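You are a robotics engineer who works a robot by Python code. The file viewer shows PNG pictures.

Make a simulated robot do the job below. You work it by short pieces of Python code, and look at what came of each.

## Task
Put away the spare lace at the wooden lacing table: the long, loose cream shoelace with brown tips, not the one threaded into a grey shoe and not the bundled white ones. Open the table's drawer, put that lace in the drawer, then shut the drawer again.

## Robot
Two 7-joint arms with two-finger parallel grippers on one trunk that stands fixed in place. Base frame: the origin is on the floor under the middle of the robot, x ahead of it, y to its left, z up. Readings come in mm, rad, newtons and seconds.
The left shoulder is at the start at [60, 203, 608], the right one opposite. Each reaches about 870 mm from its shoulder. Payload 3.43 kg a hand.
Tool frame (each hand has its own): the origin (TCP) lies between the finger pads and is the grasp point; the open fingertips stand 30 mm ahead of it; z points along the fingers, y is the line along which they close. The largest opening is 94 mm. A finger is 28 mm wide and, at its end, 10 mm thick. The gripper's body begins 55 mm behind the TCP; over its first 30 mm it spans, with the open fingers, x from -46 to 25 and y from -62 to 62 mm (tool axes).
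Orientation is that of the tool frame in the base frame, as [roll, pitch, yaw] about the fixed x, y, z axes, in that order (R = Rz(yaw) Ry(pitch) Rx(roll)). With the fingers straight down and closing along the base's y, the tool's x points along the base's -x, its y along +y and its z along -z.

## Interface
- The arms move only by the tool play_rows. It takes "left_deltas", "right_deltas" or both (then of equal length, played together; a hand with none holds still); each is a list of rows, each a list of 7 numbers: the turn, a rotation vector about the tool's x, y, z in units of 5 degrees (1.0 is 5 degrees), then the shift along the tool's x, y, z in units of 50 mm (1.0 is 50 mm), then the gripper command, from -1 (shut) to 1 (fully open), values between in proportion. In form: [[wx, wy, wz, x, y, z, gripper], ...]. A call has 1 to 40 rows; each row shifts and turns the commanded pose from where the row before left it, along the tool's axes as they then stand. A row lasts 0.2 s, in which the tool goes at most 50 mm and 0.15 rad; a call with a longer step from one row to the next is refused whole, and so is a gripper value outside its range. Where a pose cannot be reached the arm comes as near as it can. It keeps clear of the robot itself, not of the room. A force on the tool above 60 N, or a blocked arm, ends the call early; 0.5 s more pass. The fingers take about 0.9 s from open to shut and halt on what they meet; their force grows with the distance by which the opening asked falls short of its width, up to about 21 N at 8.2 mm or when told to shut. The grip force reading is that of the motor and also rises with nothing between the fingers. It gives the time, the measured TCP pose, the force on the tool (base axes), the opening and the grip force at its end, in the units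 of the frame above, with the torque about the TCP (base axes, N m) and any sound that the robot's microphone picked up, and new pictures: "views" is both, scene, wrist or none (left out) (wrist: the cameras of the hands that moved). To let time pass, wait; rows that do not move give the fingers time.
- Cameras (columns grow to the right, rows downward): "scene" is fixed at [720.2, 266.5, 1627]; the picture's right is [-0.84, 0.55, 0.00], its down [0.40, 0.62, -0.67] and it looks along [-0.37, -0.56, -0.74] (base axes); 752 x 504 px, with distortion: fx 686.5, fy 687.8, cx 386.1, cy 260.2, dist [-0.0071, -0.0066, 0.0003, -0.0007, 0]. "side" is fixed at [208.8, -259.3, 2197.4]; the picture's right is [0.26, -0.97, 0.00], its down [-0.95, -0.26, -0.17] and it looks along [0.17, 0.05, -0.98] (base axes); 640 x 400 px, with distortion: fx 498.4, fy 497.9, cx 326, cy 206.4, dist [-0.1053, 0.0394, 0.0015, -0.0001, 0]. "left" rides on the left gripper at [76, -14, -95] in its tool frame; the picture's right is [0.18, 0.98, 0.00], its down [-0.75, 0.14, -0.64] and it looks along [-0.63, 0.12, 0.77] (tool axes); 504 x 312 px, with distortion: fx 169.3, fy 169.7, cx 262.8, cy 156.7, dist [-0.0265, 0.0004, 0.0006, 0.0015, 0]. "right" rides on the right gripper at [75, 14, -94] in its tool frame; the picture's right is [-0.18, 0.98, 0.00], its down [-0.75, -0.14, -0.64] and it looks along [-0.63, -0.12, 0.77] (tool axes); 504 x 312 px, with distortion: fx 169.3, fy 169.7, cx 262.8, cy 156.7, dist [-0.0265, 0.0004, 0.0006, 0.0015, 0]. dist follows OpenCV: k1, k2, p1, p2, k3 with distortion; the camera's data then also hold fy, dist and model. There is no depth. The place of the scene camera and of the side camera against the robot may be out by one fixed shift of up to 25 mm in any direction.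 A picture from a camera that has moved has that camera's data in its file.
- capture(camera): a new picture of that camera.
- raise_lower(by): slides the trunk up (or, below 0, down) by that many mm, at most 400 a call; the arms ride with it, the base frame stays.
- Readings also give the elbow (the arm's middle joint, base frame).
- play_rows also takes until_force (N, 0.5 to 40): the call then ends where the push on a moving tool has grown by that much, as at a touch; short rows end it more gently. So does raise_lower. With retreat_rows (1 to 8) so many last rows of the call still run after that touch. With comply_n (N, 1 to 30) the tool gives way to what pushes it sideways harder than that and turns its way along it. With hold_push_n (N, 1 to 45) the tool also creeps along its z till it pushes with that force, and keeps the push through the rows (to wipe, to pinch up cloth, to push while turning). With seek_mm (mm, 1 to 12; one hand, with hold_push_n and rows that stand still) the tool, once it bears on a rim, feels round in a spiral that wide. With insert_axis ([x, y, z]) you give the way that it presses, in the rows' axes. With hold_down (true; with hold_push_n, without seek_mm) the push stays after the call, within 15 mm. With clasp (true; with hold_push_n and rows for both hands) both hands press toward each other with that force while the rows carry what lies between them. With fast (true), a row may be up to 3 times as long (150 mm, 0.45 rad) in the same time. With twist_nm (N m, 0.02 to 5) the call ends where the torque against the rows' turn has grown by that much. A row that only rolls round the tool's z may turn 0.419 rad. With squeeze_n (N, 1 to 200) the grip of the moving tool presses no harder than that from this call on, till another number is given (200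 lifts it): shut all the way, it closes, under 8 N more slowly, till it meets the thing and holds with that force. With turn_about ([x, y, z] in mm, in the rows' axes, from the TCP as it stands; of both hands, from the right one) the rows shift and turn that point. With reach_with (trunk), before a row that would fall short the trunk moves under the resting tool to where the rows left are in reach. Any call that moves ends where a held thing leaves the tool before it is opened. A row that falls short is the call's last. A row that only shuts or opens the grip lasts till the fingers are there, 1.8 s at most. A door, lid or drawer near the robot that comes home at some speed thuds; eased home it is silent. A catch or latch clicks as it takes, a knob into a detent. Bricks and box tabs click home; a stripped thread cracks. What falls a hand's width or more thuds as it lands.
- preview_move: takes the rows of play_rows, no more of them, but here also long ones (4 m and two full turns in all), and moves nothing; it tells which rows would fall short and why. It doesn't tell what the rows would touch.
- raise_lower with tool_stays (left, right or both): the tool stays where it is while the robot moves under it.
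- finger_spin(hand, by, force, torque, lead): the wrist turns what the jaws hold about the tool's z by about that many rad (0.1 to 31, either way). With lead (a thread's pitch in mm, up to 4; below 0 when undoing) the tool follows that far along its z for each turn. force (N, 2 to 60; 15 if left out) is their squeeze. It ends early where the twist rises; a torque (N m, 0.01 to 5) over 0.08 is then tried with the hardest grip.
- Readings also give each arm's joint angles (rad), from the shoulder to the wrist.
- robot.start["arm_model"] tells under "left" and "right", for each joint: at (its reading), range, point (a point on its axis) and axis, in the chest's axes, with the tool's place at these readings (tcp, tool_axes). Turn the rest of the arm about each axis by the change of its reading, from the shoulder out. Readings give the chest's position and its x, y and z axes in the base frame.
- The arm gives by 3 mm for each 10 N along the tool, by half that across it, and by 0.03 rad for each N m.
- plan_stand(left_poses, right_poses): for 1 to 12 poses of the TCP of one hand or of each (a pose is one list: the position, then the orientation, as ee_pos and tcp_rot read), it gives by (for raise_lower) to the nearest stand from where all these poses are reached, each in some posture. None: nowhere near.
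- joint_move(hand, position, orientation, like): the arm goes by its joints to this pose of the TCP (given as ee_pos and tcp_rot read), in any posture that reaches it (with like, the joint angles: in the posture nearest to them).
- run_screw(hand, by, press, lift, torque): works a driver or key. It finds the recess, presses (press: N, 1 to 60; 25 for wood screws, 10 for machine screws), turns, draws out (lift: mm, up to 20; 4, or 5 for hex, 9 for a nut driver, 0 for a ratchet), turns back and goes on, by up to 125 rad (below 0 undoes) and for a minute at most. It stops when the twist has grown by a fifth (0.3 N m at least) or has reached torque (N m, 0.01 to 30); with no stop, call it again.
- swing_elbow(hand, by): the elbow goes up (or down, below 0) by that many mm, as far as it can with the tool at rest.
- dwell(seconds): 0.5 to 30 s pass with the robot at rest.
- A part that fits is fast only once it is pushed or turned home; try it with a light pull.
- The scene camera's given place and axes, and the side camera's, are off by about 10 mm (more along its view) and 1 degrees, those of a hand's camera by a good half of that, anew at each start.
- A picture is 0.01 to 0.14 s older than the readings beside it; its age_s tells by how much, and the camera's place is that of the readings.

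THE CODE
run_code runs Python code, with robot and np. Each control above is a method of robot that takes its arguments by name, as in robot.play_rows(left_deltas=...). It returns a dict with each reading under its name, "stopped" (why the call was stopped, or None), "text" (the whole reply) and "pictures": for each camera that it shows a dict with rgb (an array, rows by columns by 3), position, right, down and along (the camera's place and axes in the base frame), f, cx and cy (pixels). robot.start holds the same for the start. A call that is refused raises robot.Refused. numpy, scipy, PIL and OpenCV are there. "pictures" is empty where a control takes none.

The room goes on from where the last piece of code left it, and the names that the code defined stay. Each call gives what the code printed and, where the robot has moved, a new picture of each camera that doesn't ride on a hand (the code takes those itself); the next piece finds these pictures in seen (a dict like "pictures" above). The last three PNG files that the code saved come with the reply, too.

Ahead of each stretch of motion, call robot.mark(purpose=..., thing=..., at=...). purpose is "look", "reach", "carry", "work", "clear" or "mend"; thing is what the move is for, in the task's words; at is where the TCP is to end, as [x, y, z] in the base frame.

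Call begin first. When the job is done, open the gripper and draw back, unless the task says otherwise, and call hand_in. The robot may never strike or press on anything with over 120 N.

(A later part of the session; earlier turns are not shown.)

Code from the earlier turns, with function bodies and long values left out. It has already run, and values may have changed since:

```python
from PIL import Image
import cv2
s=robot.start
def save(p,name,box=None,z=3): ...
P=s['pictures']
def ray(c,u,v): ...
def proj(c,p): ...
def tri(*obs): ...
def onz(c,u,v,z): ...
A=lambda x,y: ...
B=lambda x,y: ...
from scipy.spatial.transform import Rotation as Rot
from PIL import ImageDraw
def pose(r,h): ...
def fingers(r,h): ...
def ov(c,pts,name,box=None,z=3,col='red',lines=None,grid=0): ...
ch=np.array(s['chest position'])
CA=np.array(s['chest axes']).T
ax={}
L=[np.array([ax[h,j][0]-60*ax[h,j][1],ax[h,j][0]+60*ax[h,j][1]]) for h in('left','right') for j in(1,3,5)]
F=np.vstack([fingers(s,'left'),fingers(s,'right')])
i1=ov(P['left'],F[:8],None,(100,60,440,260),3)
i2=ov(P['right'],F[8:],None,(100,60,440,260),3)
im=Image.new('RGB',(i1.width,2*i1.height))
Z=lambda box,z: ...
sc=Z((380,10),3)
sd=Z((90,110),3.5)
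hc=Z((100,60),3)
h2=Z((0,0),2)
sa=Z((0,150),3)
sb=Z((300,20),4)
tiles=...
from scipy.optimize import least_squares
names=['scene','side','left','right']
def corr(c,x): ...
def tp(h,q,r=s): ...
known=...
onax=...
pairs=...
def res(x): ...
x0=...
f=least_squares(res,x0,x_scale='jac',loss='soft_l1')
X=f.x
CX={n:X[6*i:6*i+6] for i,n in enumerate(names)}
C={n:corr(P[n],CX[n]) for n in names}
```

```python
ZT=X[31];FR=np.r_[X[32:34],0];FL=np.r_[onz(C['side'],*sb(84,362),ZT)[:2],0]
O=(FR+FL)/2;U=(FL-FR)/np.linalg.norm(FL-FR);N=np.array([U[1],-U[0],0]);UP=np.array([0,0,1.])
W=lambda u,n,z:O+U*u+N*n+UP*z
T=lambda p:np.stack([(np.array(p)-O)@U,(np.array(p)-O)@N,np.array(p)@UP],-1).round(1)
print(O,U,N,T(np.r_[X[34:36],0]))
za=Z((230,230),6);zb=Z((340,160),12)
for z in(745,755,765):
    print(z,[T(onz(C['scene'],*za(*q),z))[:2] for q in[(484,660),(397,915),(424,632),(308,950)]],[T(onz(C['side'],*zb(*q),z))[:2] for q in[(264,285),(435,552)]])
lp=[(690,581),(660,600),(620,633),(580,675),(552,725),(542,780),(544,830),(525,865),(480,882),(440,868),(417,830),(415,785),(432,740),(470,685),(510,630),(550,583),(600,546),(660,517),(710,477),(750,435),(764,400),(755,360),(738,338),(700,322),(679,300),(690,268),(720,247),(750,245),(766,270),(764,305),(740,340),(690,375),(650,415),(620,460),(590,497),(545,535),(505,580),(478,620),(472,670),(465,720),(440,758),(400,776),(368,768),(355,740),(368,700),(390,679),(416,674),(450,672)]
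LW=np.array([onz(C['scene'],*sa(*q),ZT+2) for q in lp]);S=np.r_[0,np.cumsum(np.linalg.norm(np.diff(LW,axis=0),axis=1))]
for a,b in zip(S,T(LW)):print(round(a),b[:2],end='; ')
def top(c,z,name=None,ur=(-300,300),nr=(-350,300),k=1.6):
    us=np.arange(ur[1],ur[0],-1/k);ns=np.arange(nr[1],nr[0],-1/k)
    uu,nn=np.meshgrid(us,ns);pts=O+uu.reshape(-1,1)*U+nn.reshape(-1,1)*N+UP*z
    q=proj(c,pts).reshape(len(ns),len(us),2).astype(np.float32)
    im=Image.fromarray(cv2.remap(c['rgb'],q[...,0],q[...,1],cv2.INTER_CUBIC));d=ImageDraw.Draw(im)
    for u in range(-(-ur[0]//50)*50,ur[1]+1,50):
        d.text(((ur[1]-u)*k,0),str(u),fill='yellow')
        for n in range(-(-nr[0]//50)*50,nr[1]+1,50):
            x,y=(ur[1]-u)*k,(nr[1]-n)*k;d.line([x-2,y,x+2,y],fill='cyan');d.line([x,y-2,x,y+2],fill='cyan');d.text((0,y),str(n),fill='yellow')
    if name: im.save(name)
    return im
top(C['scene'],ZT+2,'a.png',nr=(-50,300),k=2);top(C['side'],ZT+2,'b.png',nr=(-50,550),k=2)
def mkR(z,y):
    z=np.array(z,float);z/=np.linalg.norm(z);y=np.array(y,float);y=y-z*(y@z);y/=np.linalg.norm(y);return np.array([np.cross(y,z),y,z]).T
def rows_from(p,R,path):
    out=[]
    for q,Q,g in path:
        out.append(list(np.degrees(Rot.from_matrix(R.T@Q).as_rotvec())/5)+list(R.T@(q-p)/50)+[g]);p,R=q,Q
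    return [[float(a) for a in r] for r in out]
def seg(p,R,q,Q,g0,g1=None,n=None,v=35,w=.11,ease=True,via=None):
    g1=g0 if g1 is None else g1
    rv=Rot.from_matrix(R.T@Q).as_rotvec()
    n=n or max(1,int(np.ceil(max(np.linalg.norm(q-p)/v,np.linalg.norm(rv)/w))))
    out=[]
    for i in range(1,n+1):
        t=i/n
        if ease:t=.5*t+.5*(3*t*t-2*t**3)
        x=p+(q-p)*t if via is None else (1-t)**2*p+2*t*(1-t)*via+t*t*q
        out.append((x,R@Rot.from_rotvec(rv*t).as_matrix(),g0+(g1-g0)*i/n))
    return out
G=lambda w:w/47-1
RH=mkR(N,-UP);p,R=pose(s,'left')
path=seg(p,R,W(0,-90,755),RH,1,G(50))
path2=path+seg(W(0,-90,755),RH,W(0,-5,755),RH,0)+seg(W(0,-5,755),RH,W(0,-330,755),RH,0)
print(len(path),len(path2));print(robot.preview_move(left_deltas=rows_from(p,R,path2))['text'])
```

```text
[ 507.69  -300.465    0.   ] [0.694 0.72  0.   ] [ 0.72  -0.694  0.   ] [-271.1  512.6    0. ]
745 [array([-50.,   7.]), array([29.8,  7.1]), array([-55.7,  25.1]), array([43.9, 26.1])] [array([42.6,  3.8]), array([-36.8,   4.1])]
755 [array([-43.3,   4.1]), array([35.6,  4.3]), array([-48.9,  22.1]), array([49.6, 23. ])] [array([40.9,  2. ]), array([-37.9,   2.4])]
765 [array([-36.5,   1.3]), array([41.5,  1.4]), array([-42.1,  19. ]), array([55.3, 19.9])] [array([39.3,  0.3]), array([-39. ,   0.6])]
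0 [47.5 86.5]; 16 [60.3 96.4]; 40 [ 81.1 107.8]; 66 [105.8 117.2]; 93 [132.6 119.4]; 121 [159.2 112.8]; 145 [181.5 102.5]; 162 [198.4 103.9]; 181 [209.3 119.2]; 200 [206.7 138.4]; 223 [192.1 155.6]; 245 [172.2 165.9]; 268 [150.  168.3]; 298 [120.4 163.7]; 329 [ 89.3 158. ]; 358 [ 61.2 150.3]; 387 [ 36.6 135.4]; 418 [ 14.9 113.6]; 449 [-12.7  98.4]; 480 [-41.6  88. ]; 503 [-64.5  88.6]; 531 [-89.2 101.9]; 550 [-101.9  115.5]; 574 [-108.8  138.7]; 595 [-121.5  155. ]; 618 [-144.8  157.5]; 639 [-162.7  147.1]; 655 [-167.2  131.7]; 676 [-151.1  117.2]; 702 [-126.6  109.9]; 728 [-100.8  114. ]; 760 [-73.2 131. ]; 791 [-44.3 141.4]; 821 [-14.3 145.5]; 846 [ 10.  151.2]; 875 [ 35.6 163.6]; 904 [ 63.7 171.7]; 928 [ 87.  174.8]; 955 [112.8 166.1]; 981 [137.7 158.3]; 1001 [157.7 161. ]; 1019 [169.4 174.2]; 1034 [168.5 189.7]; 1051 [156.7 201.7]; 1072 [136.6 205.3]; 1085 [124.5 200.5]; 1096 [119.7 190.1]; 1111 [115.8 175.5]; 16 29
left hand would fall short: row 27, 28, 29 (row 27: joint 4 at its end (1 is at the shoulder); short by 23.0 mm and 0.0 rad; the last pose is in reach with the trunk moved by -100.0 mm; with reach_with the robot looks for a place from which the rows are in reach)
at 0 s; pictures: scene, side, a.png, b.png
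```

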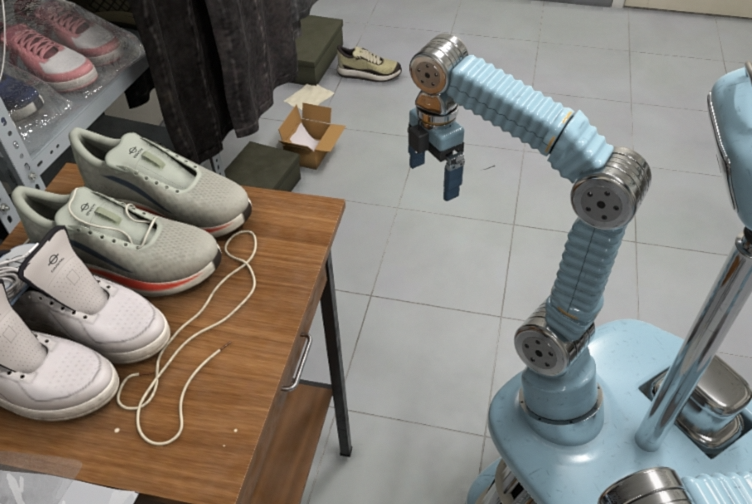

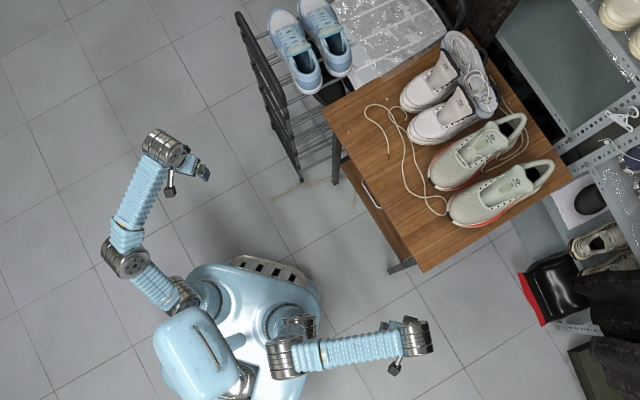

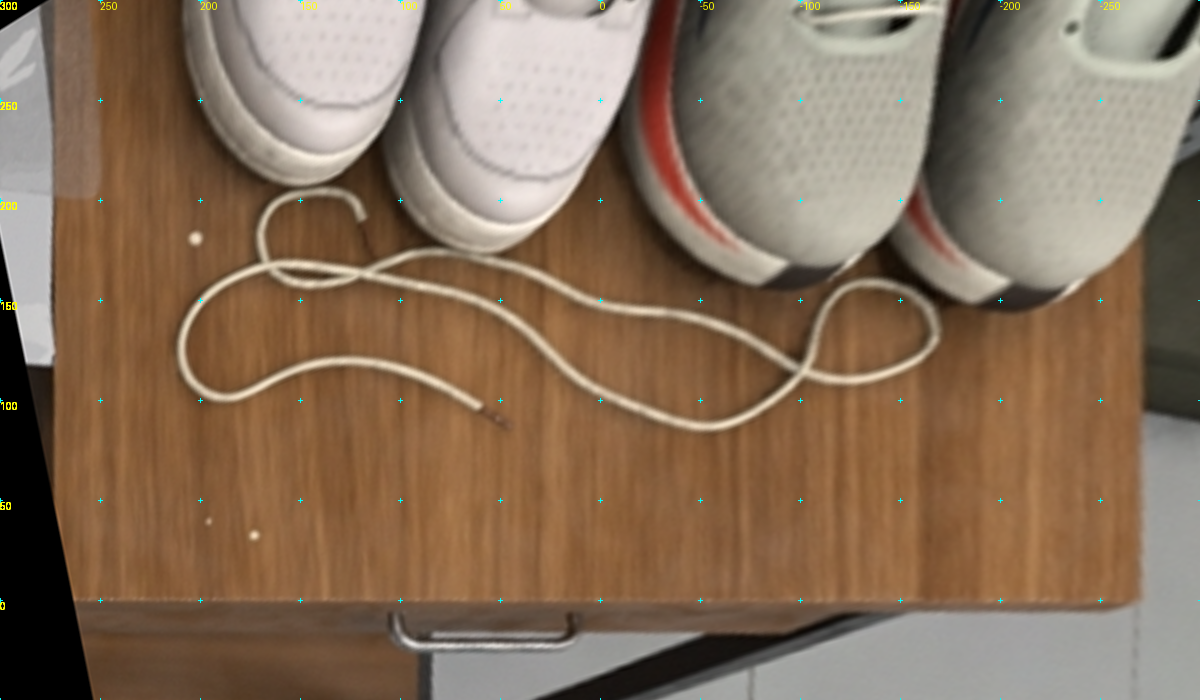

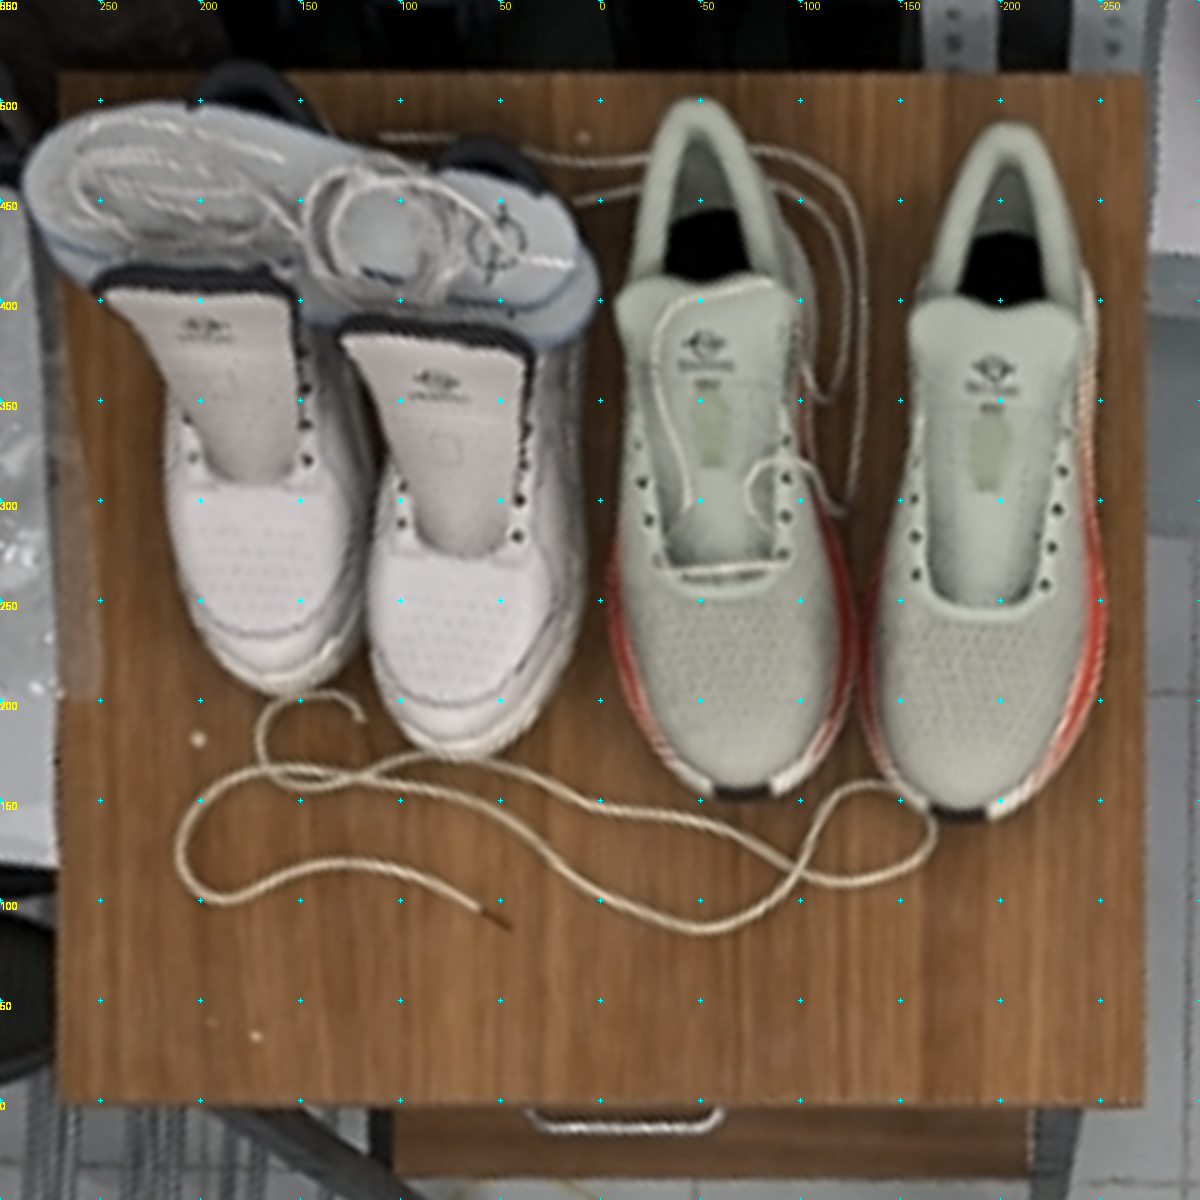

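```python
rad=np.radians
def Rhandle(pitch): return mkR(N*np.cos(rad(pitch))-UP*np.sin(rad(pitch)),-UP)
def Rlace(az,tilt):
    d=U*np.cos(rad(az))+N*np.sin(rad(az));y=U*np.sin(rad(az))-N*np.cos(rad(az))
    return mkR(d*np.sin(rad(tilt))-UP*np.cos(rad(tilt)),y)
P6=lambda p,R:[float(a) for a in list(p)+list(Rot.from_matrix(R).as_euler('xyz'))]
for tilt in(10,14,18,25,35):
    R=Rlace(42,tilt);p=W(24,142,ZT)-R@np.array([14,0,30])
    r=robot.plan_stand(right_poses=[P6(p,R)]);print(tilt,r['text'][:200])
for pitch in(15,25):
  for n in(-250,-280):
    R=Rlace(42,16);p=W(24,142,ZT)-R@np.array([14,0,30])
    r=robot.plan_stand(right_poses=[P6(p,R),P6(W(0,-130,1150),Rlace(42,50))],left_poses=[P6(W(0,-8,760),Rhandle(pitch)),P6(W(0,n,760),Rhandle(pitch))]);print(pitch,n,r['text'][:200])
for z in(690,700,710,720):print(z,T(onz(C['scene'],*za(582,295),z)),T(onz(C['scene'],*za(475,610),z)))
```

```text
10 by: None
14 by: None
18 by: None
25 by: None
35 by: None
15 -250 by: None
15 -280 by: None
25 -250 by: None
25 -280 by: None
690 [-222.9   30.4  690. ] [-103.3   30.   690. ]
700 [-214.7   27.5  700. ] [-96.4  27.  700. ]
710 [-206.5   24.5  710. ] [-89.5  24.1 710. ]
720 [-198.4   21.6  720. ] [-82.6  21.2 720. ]
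at 0 s; pictures: scene, side
```

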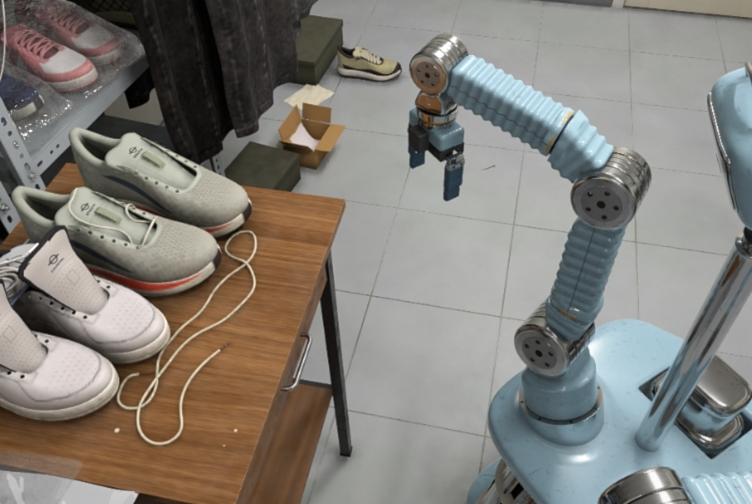

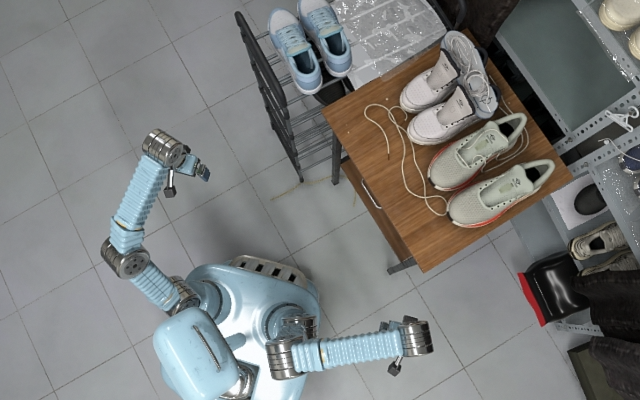

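```python
def fk(h,q,dz=0):
    m=s['arm_model'][h];R=np.eye(3);t=np.zeros(3);pts=[]
    for j in range(7):
        a=np.array(m['axis'][j]);a=a/np.linalg.norm(a);pt=np.array(m['point'][j]);pts.append(R@pt+t)
        Q=Rot.from_rotvec(a*(q[j]-m['at'][j])).as_matrix();t=t+R@(pt-Q@pt);R=R@Q
    c=ch+UP*dz
    return c+CA@(R@np.array(m['tcp'])+t),CA@R@np.array(m['tool_axes']).T,c+np.array(pts)@CA.T
def ik(h,p,R,q0=None,dz=0):
    m=s['arm_model'][h];q0=np.array(m['at'] if q0 is None else q0);lo,hi=np.array(m['range']).T
    def e(q):
        a,b,_=fk(h,q,dz);return np.r_[a-p,300*Rot.from_matrix(R.T@b).as_rotvec(),1*(q-q0)]
    f=least_squares(e,np.clip(q0,lo+.01,hi-.01),bounds=(lo,hi));return f.x,np.linalg.norm(f.fun[:6])
for tilt in(10,14,18,25,35,45):
    R=Rlace(42,tilt);p=W(24,142,ZT)-R@np.array([14,0,30])
    q,e=ik('right',p,R,dz=85);print(tilt,p,q,round(e,1),np.linalg.norm(p-205*R[:,2]-[60,-203,693]))
for tilt in(35,45):
    R=Rlace(42,tilt);p=W(24,142,ZT)-R@np.array([14,0,30]);p0,R0=pose(s,'right')
    print(robot.preview_move(right_deltas=rows_from(p0,R0,seg(p0,R0,p,R,1)))['text'])
for (u,n,az,tilt) in[(24,142,42,45),(-100,115,0,0),(-50,88,0,0),(-50,88,0,20),(0,0,0,0),(-100,-100,0,0),(24,142,64,35)]:
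    R=Rlace(az,tilt);p=W(u,n,ZT)-R@np.array([14,0,30])
    print(u,n,az,tilt,np.linalg.norm(p-205*R[:,2]-[60,-203,693]).round(),robot.plan_stand(right_poses=[P6(p,R)])['text'])
```

```text
10 [ 635.159 -381.096  878.351] [ 0.075  0.794  0.055  0.221 -0.388  1.866 -0.311] 20.9 688.3307158049445
14 [ 632.913 -381.255  878.872] [ 0.079  0.784  0.036  0.222 -0.346  1.827 -0.315] 9.2 674.6055633129682
18 [ 630.637 -381.417  879.234] [ 0.105  0.68   0.091  0.421 -0.355  1.689 -0.277] 0.1 660.509847507792
25 [ 626.613 -381.703  879.482] [ 0.216  0.481  0.242  0.811 -0.391  1.402 -0.2  ] 0.0 635.0932830363951
35 [ 620.878 -382.111  878.981] [ 0.367  0.322  0.359  1.122 -0.362  1.09  -0.179] 0.0 597.628973623173
45 [ 615.318 -382.506  877.489] [ 0.505  0.205  0.431  1.356 -0.276  0.795 -0.225] 0.0 559.6863484141097
every row is in reach
every row is in reach
24 142 42 45 560.0 by: 0.0
-100 115 0 0 656.0 by: None
-50 88 0 0 649.0 by: None
-50 88 0 20 622.0 by: None
0 0 0 0 606.0 by: None
-100 -100 0 0 509.0 by: 0.0
24 142 64 35 589.0 by: None
at 0 s; pictures: scene, side
```

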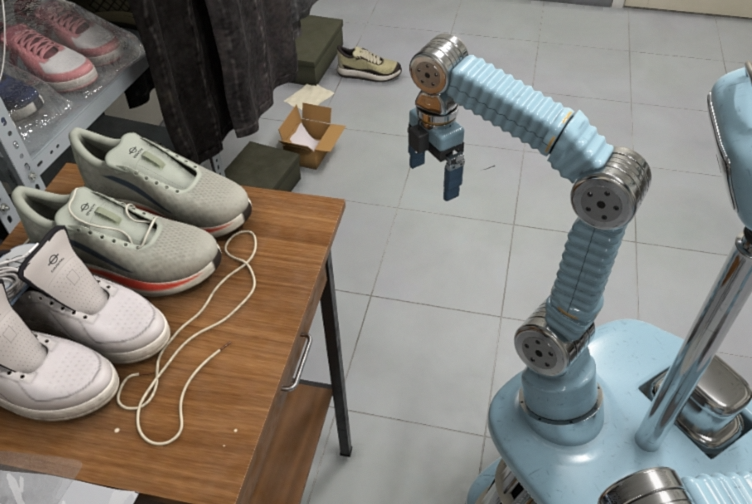

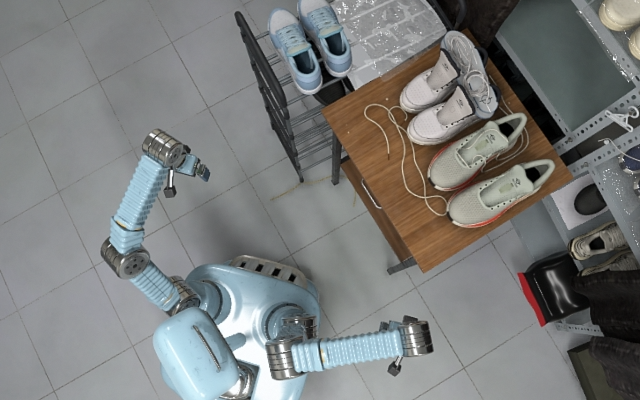

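```python
RH=Rhandle(22);bar=W(0,3.5,755);pre=bar-RH[:,2]*75
robot.mark(purpose='reach',thing="the table's drawer handle",at=[float(a) for a in bar-RH[:,2]*17])
r=robot.raise_lower(by=85);print(r['text'])
p,R=pose(r,'left')
path=seg(p,R,pre,RH,1,G(34),v=36,w=.11)
pv=robot.preview_move(left_deltas=rows_from(p,R,path));print(len(path),pv['text'])
def cam(r,h): return corr(r['pictures'][h],CX[h])
if 'every row' in pv['text']:
    r=robot.play_rows(left_deltas=rows_from(p,R,path),views='wrist');print(r['text'])
    c1=cam(r,'left');r1=r
    ov(c1,fingers(r,'left'),'a.png',None,2.5,lines=[np.array([W(-48,26,755),W(-48,3.5,755),W(48,3.5,755),W(48,26,755)]),np.array([W(u,0,ZT) for u in range(-270,271,30)])])
    print(T(pose(r,'left')[0]),T(pre))
```

```text
clock: 1.6
left_ee_pos: [424.4, 201.5, 969.2]
left_tcp_rot: [-3.141, -0.001, -3.14]
left_contact_force: [0.0, -0.4, -0.4]
left_wrist_torque: [-0.01, 0.03, 0.0]
left_gripper_width: 94.1
left_grasp_force: 0.1
left_joint angles: [-0.415, 0.206, 0.014, 1.079, -0.351, 1.986, 0.309]
left_elbow: [155.1, 274.8, 1017.3]
right_ee_pos: [152.2, -475.0, 940.2]
right_tcp_rot: [3.14, -0.001, -3.141]
right_contact_force: [-0.1, 0.1, 0.9]
right_wrist_torque: [0.0, 0.0, -0.04]
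right_gripper_width: 93.9
right_grasp_force: 0.0
right_joint angles: [1.244, -0.469, 0.155, 1.482, -0.091, 1.812, -1.131]
right_elbow: [25.7, -201.4, 1036.6]
trunk travel left (down, up): [-248.0, 2.0]
chest position: [0.5, -0.9, 692.9]
chest axes: [[1.0, 0.0, -0.0014], [0.0, 1.0, 0.0003], [0.0014, -0.0003, 1.0]]
14 every row is in reach
clock: 5.6
left_ee_pos: [460.5, -252.2, 785.1]
left_tcp_rot: [-1.957, 0.002, -2.343]
left_contact_force: [0.4, 0.7, 0.6]
left_wrist_torque: [0.0, 0.0, 0.05]
left_gripper_width: 33.9
left_grasp_force: 0.0
left_joint angles: [-1.511, 0.707, -0.759, 1.878, -0.311, -0.215, 2.093]
left_elbow: [98.2, 61.7, 1004.4]
right_ee_pos: [151.6, -474.5, 941.7]
right_tcp_rot: [3.139, -0.001, -3.141]
right_contact_force: [-0.6, -0.1, 1.2]
right_wrist_torque: [-0.02, 0.03, 0.03]
right_gripper_width: 93.9
right_grasp_force: 0.0
right_joint angles: [1.244, -0.469, 0.155, 1.48, -0.091, 1.813, -1.131]
right_elbow: [25.7, -201.4, 1036.6]
left joints allow a turn about the tool's z of: [1.047, -4.014]
trunk travel left (down, up): [-248.0, 2.0]
chest position: [0.8, -0.9, 692.0]
chest axes: [[1.0, 0.0, -0.001], [0.0, 1.0, 0.0015], [0.001, -0.0015, 1.0]]
[  2.  -67.5 785.1] [  0.  -66.  783.1]
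at 6 s; pictures: scene, side, a.png
```

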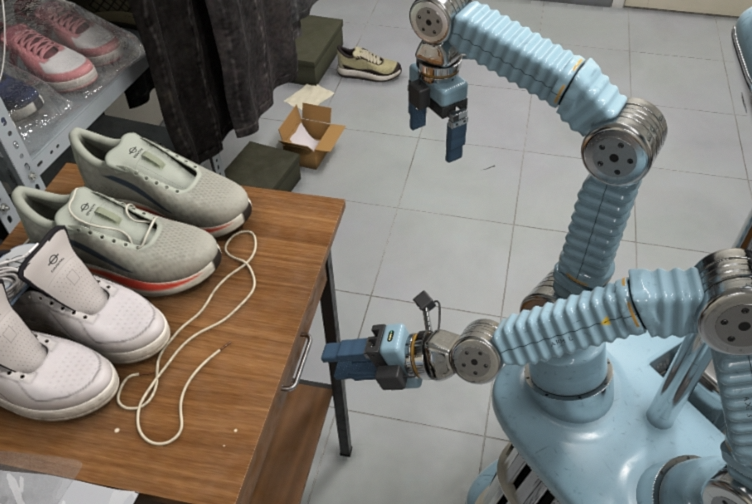

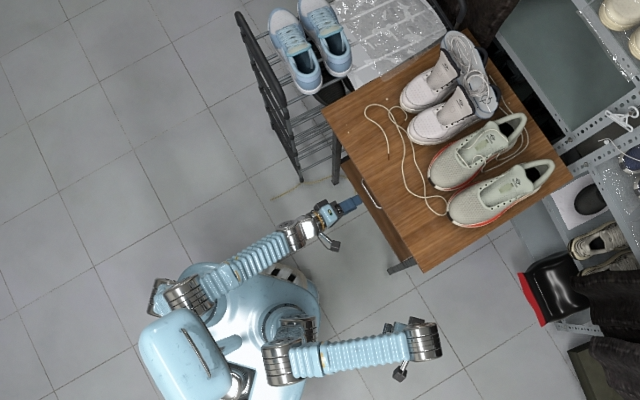

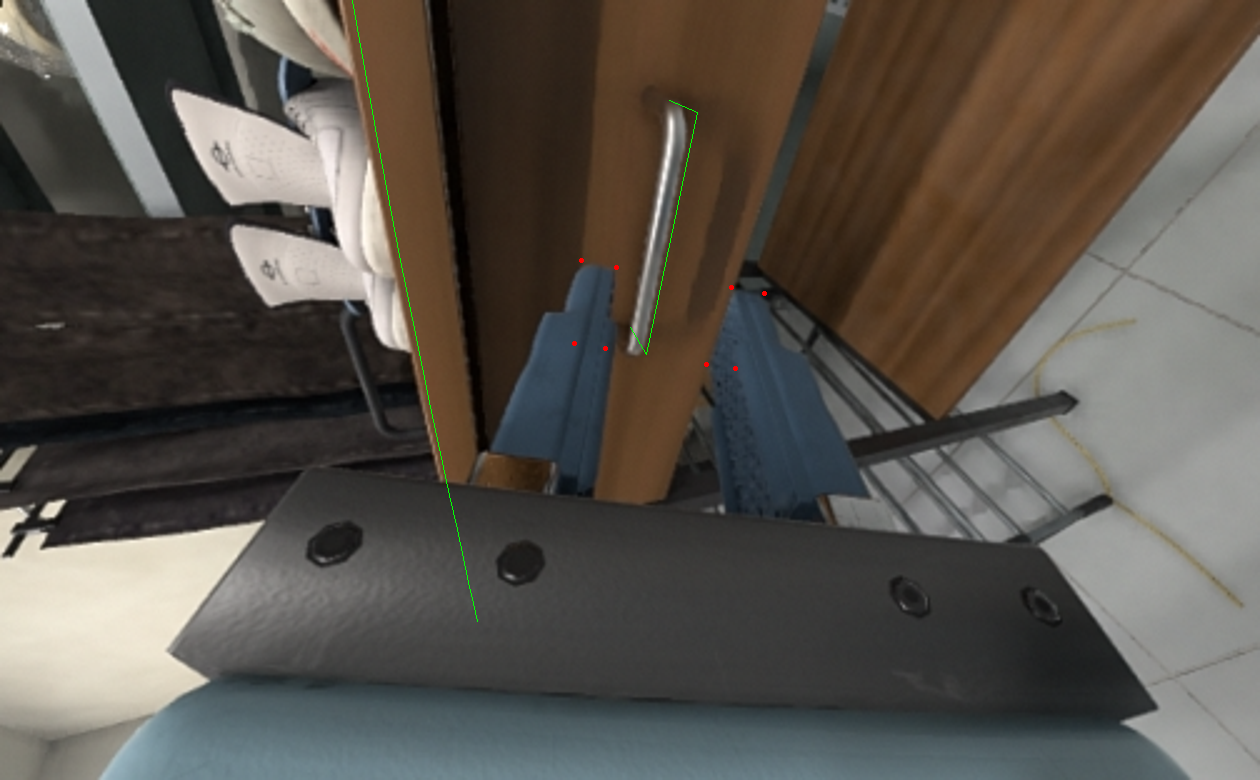

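```python
def onn(c,u,v,n):
    o,d=ray(c,u,v);return o+d*(n-(o-O)@N)/(d@N)
def fixed(): return {k:corr(seen[k],CX[k]) for k in('scene','side')}
z25=Z((0,0),2.5)
for n in(0,3,6):print(n,[T(onn(c1,*z25(*q),n)) for q in[(675,125),(657,230),(636,347),(345,20),(415,355)]])
for n in(22,26,30,34):print(n,[T(onn(c1,*z25(*q),n)) for q in[(652,98),(622,332),(826,10),(668,490),(455,10),(485,400)]])
D=fixed();seen1=dict(seen)
ov(D['scene'],fingers(r,'left'),'a.png',(265,280,445,410),6)
ov(D['side'],fingers(r,'left'),'b.png',(300,170,400,260),9)
save(c1,'c.png',(210,20,320,160),7)
```

```text
0 [array([-44.1,   0. , 763.6]), array([-10.8,   0. , 763. ]), array([ 40.8,   0. , 762.7]), array([-55.3,  -0. , 848.5]), array([ 36.9,   0. , 847.9])]
3 [array([-43.7,   3. , 762.2]), array([ -9.6,   3. , 761.6]), array([ 43. ,   3. , 761.2]), array([-55.1,   3. , 848.9]), array([ 39. ,   3. , 848.3])]
6 [array([-43.3,   6. , 760.7]), array([ -8.5,   6. , 760.1]), array([ 45.3,   6. , 759.8]), array([-54.9,   6. , 849.3]), array([ 41.2,   6. , 848.7])]
22 [array([-48.1,  22. , 763.6]), array([ 47.5,  22. , 760.9]), array([-83.7,  22. , 703.5]), array([192.,  22., 704.]), array([-60.5,  22. , 824.5]), array([ 81.5,  22. , 825.5])]
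26 [array([-47.8,  26. , 761.9]), array([ 50.3,  26. , 759.2]), array([-84.2,  26. , 700.4]), array([198.3,  26. , 700.8]), array([-60.5,  26. , 824.4]), array([ 85. ,  26. , 825.3])]
30 [array([-47.4,  30. , 760.3]), array([ 53. ,  30. , 757.5]), array([-84.7,  30. , 697.2]), array([204.6,  30. , 697.7]), array([-60.4,  30. , 824.2]), array([ 88.6,  30. , 825.2])]
34 [array([-47. ,  34. , 758.6]), array([ 55.7,  34. , 755.7]), array([-85.2,  34. , 694.1]), array([210.9,  34. , 694.6]), array([-60.4,  34. , 824.1]), array([ 92.2,  34. , 825.1])]
at 6 s; pictures: a.png, b.png, c.png
```

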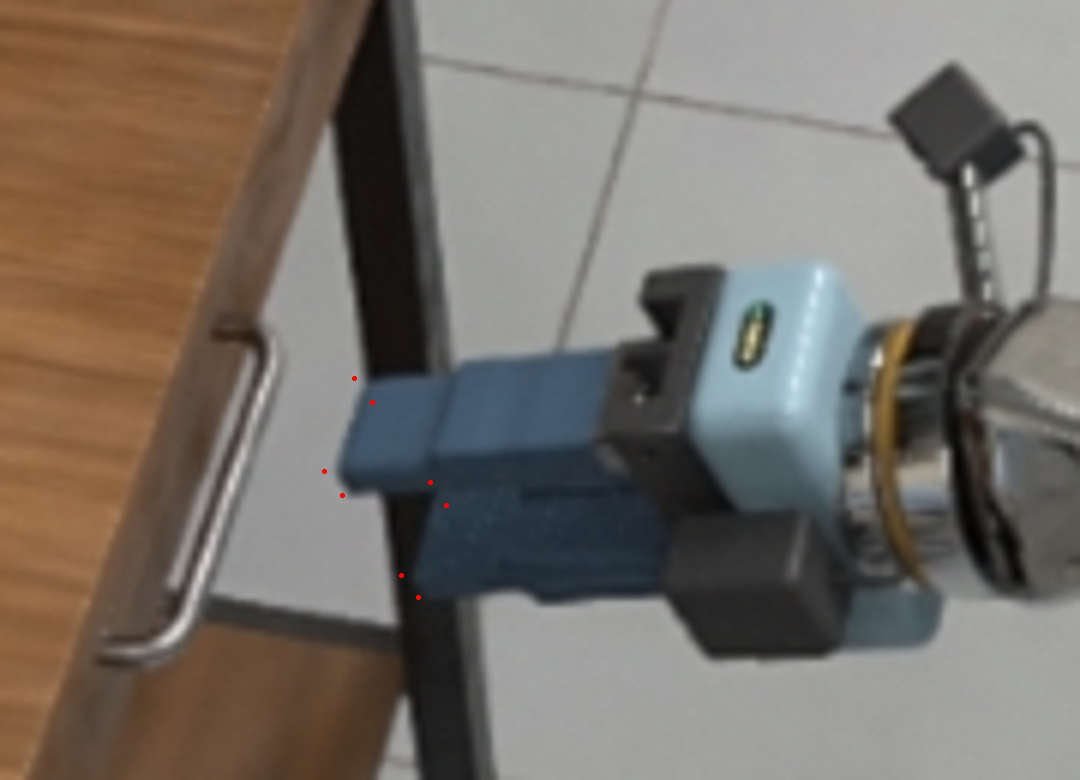

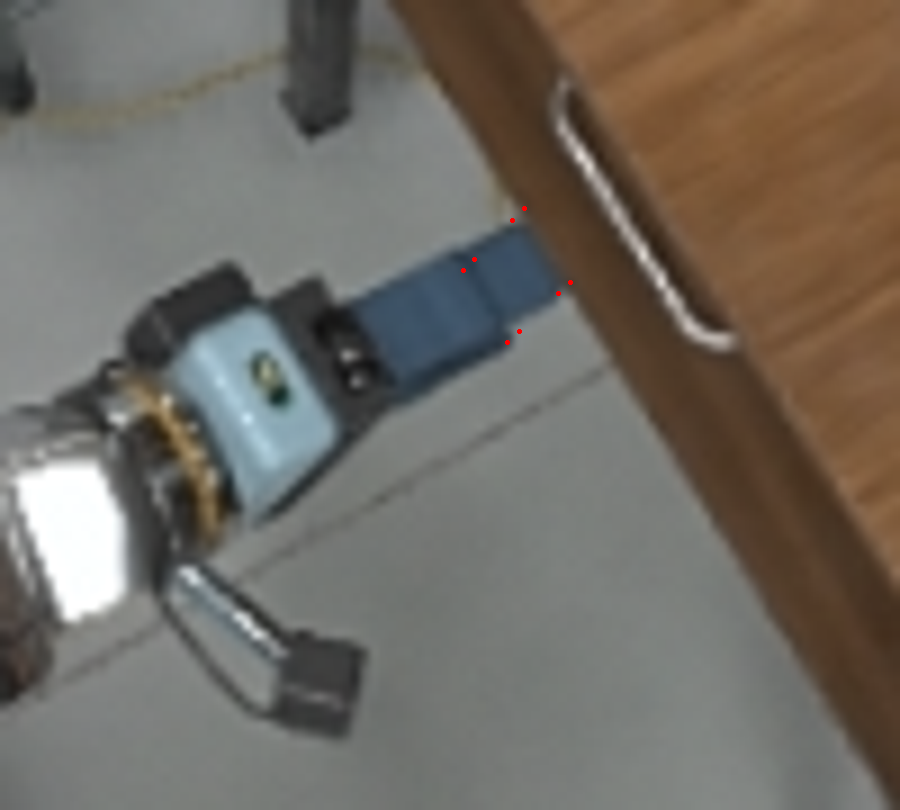

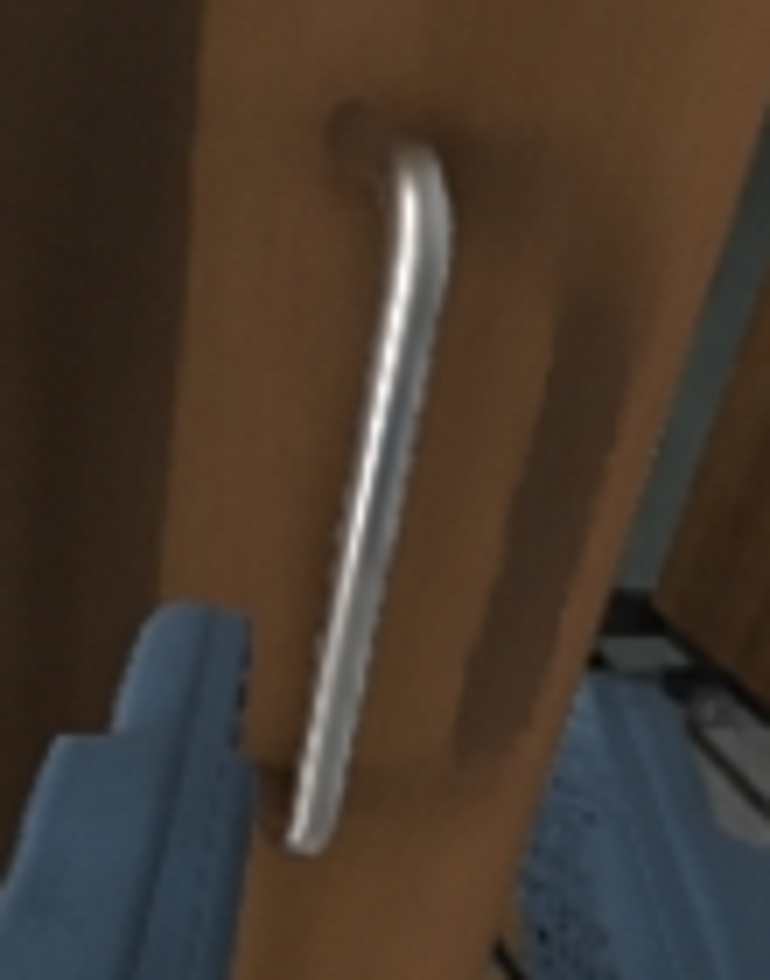

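```python
def brief(r):
    print('t',r['clock'],'stopped',r['stopped'])
    for h in('left','right'):
        F=np.array(r[h+'_contact_force']);print(h,T(pose(r,h)[0]),'F(u,n,z)',np.round([F@U,F@N,F[2]],1),'w',r[h+'_gripper_width'],'g',r[h+'_grasp_force'],r[h+'_joint angles'],r[h+'_elbow'])
    print([l for l in r['text'].split('\n') if not l.startswith(('left_','right_','chest','clock','trunk'))])
bar=W(0,2.5,761.5);gp=bar-RH[:,2]*17
p,R=pose(r,'left')
path=seg(p,R,gp,RH,G(34),G(22),n=6)+[(gp,RH,-1)]
r=robot.play_rows(left_deltas=rows_from(p,R,path),views='wrist');brief(r);print(T(gp))
save(cam(r,'left'),'a.png',None,2.5)
```

```text
t 7.7 stopped None
left [ -2.  -12.5 767.6] F(u,n,z) [ 0.5  0.2 -0.3] w 7.9 g 21.0 [-1.379, 0.843, -0.661, 1.684, -0.298, -0.188, 2.108] [132.3, 24.4, 978.2]
right [-372.4 -135.7  941.7] F(u,n,z) [-0.1  1.1 -1. ] w 93.9 g 0.1 [1.244, -0.471, 0.155, 1.48, -0.091, 1.813, -1.131] [24.9, -202.5, 1035.2]
["left joints allow a turn about the tool's z of: [2.443, -4.014]"]
[ -0.  -13.3 767.9]
at 8 s; pictures: scene, side, a.png
```

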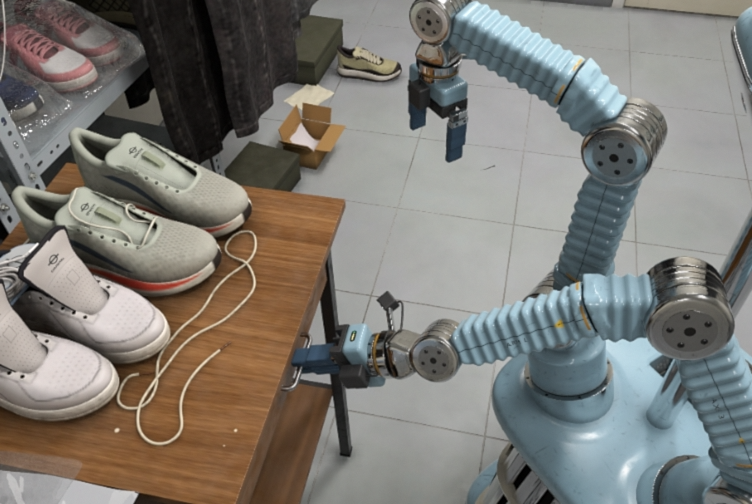

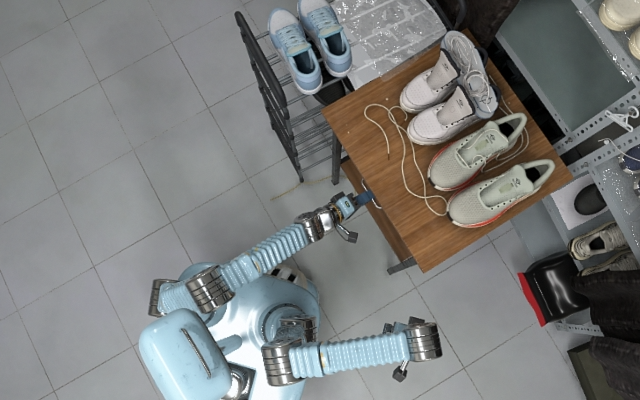

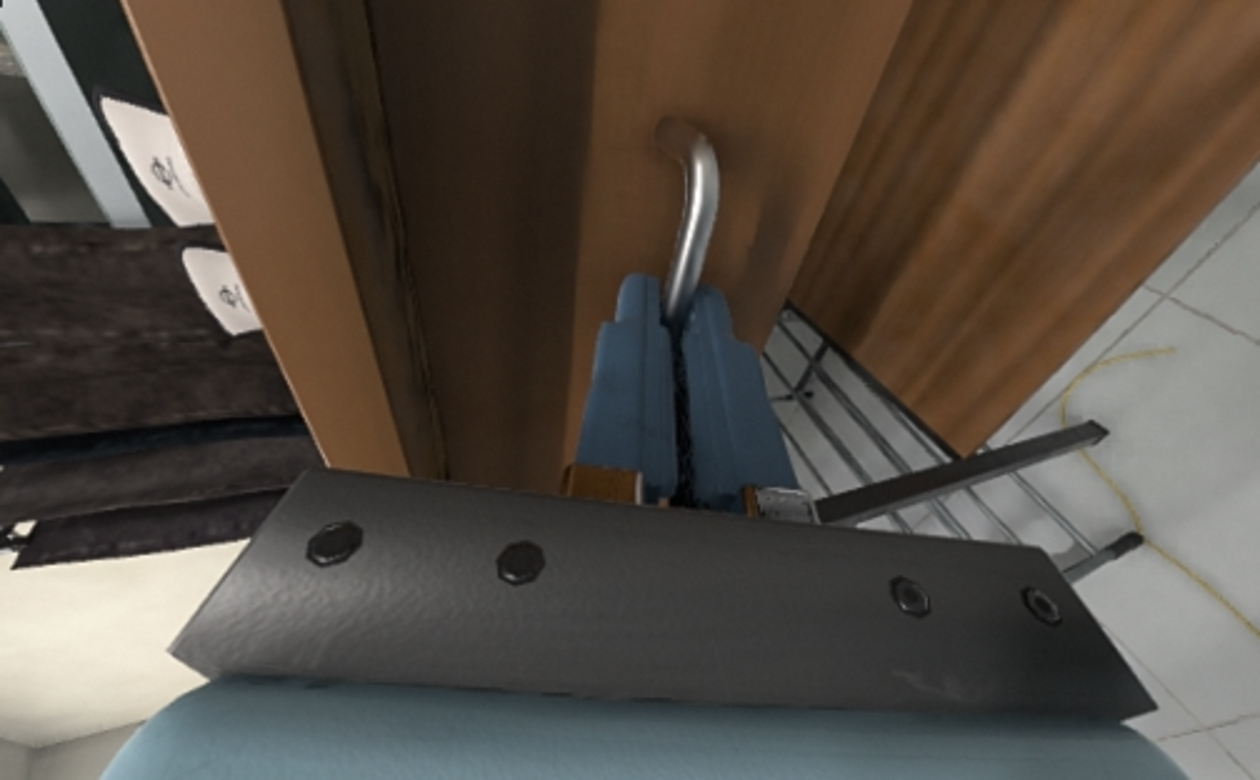

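```python
pL0,RL0=pose(r,'left')
for d in(260,250,240,230,215,200):
    path=seg(pL0,RL0,pL0-N*d,RL0,-1,n=26,ease=False)
    t=robot.preview_move(left_deltas=rows_from(pL0,RL0,path))['text'];print(d,t)
    if 'every row' in t:break
if 'every row' in t:
    d-=5;path=seg(pL0,RL0,pL0-N*d,RL0,-1,n=26,ease=False)
    robot.mark(purpose='work',thing="the table's drawer (pull it open)",at=[float(a) for a in pL0-N*d])
    r=robot.play_rows(left_deltas=rows_from(pL0,RL0,path),comply_n=8,until_force=20,views='wrist');brief(r)
    save(cam(r,'left'),'a.png',None,2)
```

```text
260 every row is in reach
t 18.3 stopped None
left [  -1.2 -267.3  768.1] F(u,n,z) [-3.3  3.8  0.3] w 7.9 g 21.2 [-2.274, 0.276, -1.269, 2.536, 0.452, -0.384, 1.293] [16.9, 219.5, 1034.9]
right [-372.5 -135.8  941.7] F(u,n,z) [-0.2 -0.2 -1.2] w 93.9 g 0.0 [1.244, -0.469, 0.155, 1.48, -0.091, 1.813, -1.131] [25.2, -201.2, 1037.4]
["left joints allow a turn about the tool's z of: [4.189, -2.094]"]
at 18 s; pictures: scene, side, a.png
```

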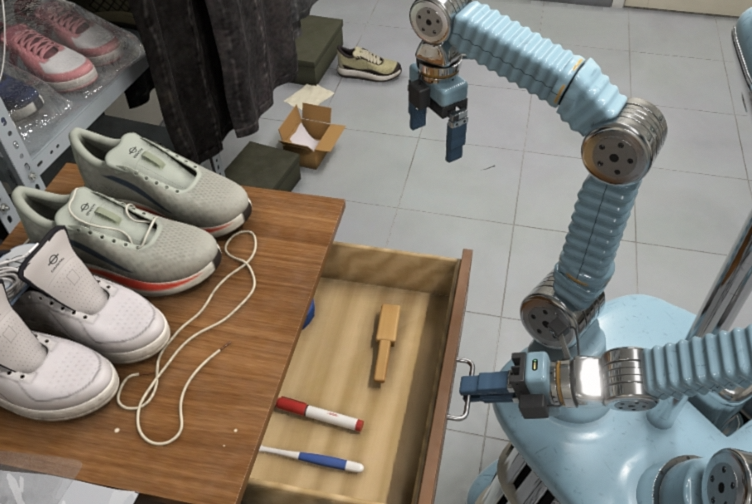

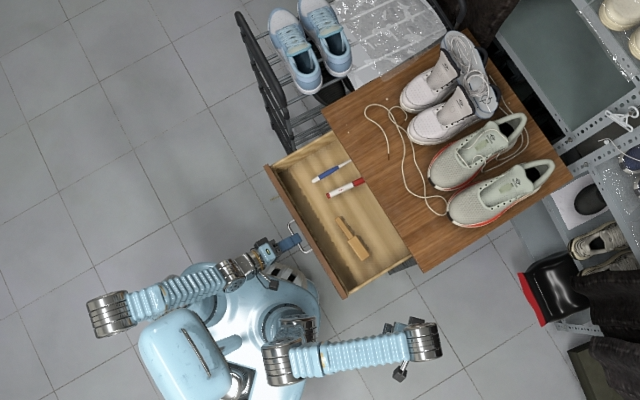

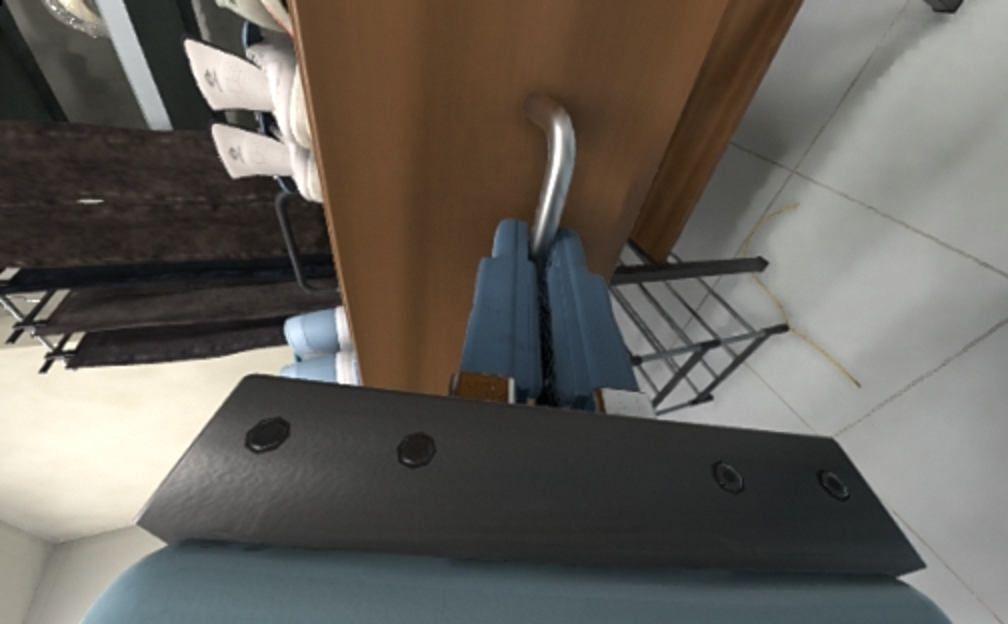

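```python
D=fixed();seen2=dict(seen);rL=r
ZT=848.5
top(D['side'],822,'a.png',nr=(-300,300),k=1.8)
save(D['scene'],'b.png',(150,200,500,504),3.4)
save(D['side'],'c.png',(250,100,500,310),4.6)
def armclear(sh,el):
    E=np.array([W(u,-230,822) for u in np.linspace(-212,212,60)]+[W(-200,n,805) for n in np.linspace(-215,0,30)]+[W(u,0,849) for u in np.linspace(-271,271,60)])
    d=el-sh;t=np.clip((E-sh)@d/(d@d),0,1);return np.linalg.norm(E-sh-np.outer(t,d),axis=1).min()-54
for tilt in(25,30,33,35,40):
    R=Rlace(42,tilt);p=W(22,143,ZT)-R@np.array([14,0,30]);q=np.array(r['right_joint angles'])
    for a,b,_ in seg(*pose(r,'right'),p,R,0): q,e=ik('right',a,b,q,dz=85)
    pts=fk('right',q,85)[2];print(tilt,q,round(e,1),T(pts[3]),T(pts[5]),armclear(pts[1],pts[3]).round())
```

```text
25 [ 0.476  0.563  0.845  0.797 -0.779  1.502 -0.069] 0.0 [-221.6 -140.3  930.2] [ -42.4   85.  1067.4] -30.0
30 [ 0.584  0.478  0.867  0.969 -0.711  1.334 -0.045] 0.0 [-250.  -153.   943.5] [ -56.4   72.5 1059. ] -10.0
33 [ 0.642  0.432  0.876  1.057 -0.67   1.235 -0.042] 0.0 [-263.5 -161.9  950.8] [ -64.4   65.2 1053.2] 0.0
35 [ 0.679  0.402  0.879  1.112 -0.642  1.169 -0.044] 0.0 [-271.3 -168.2  955.5] [ -69.7   60.5 1049. ] 7.0
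40 [ 0.763  0.331  0.883  1.236 -0.568  1.004 -0.062] 0.0 [-287.  -185.   966.6] [ -82.3   49.1 1037.5] 21.0
at 18 s; pictures: a.png, b.png, c.png
```

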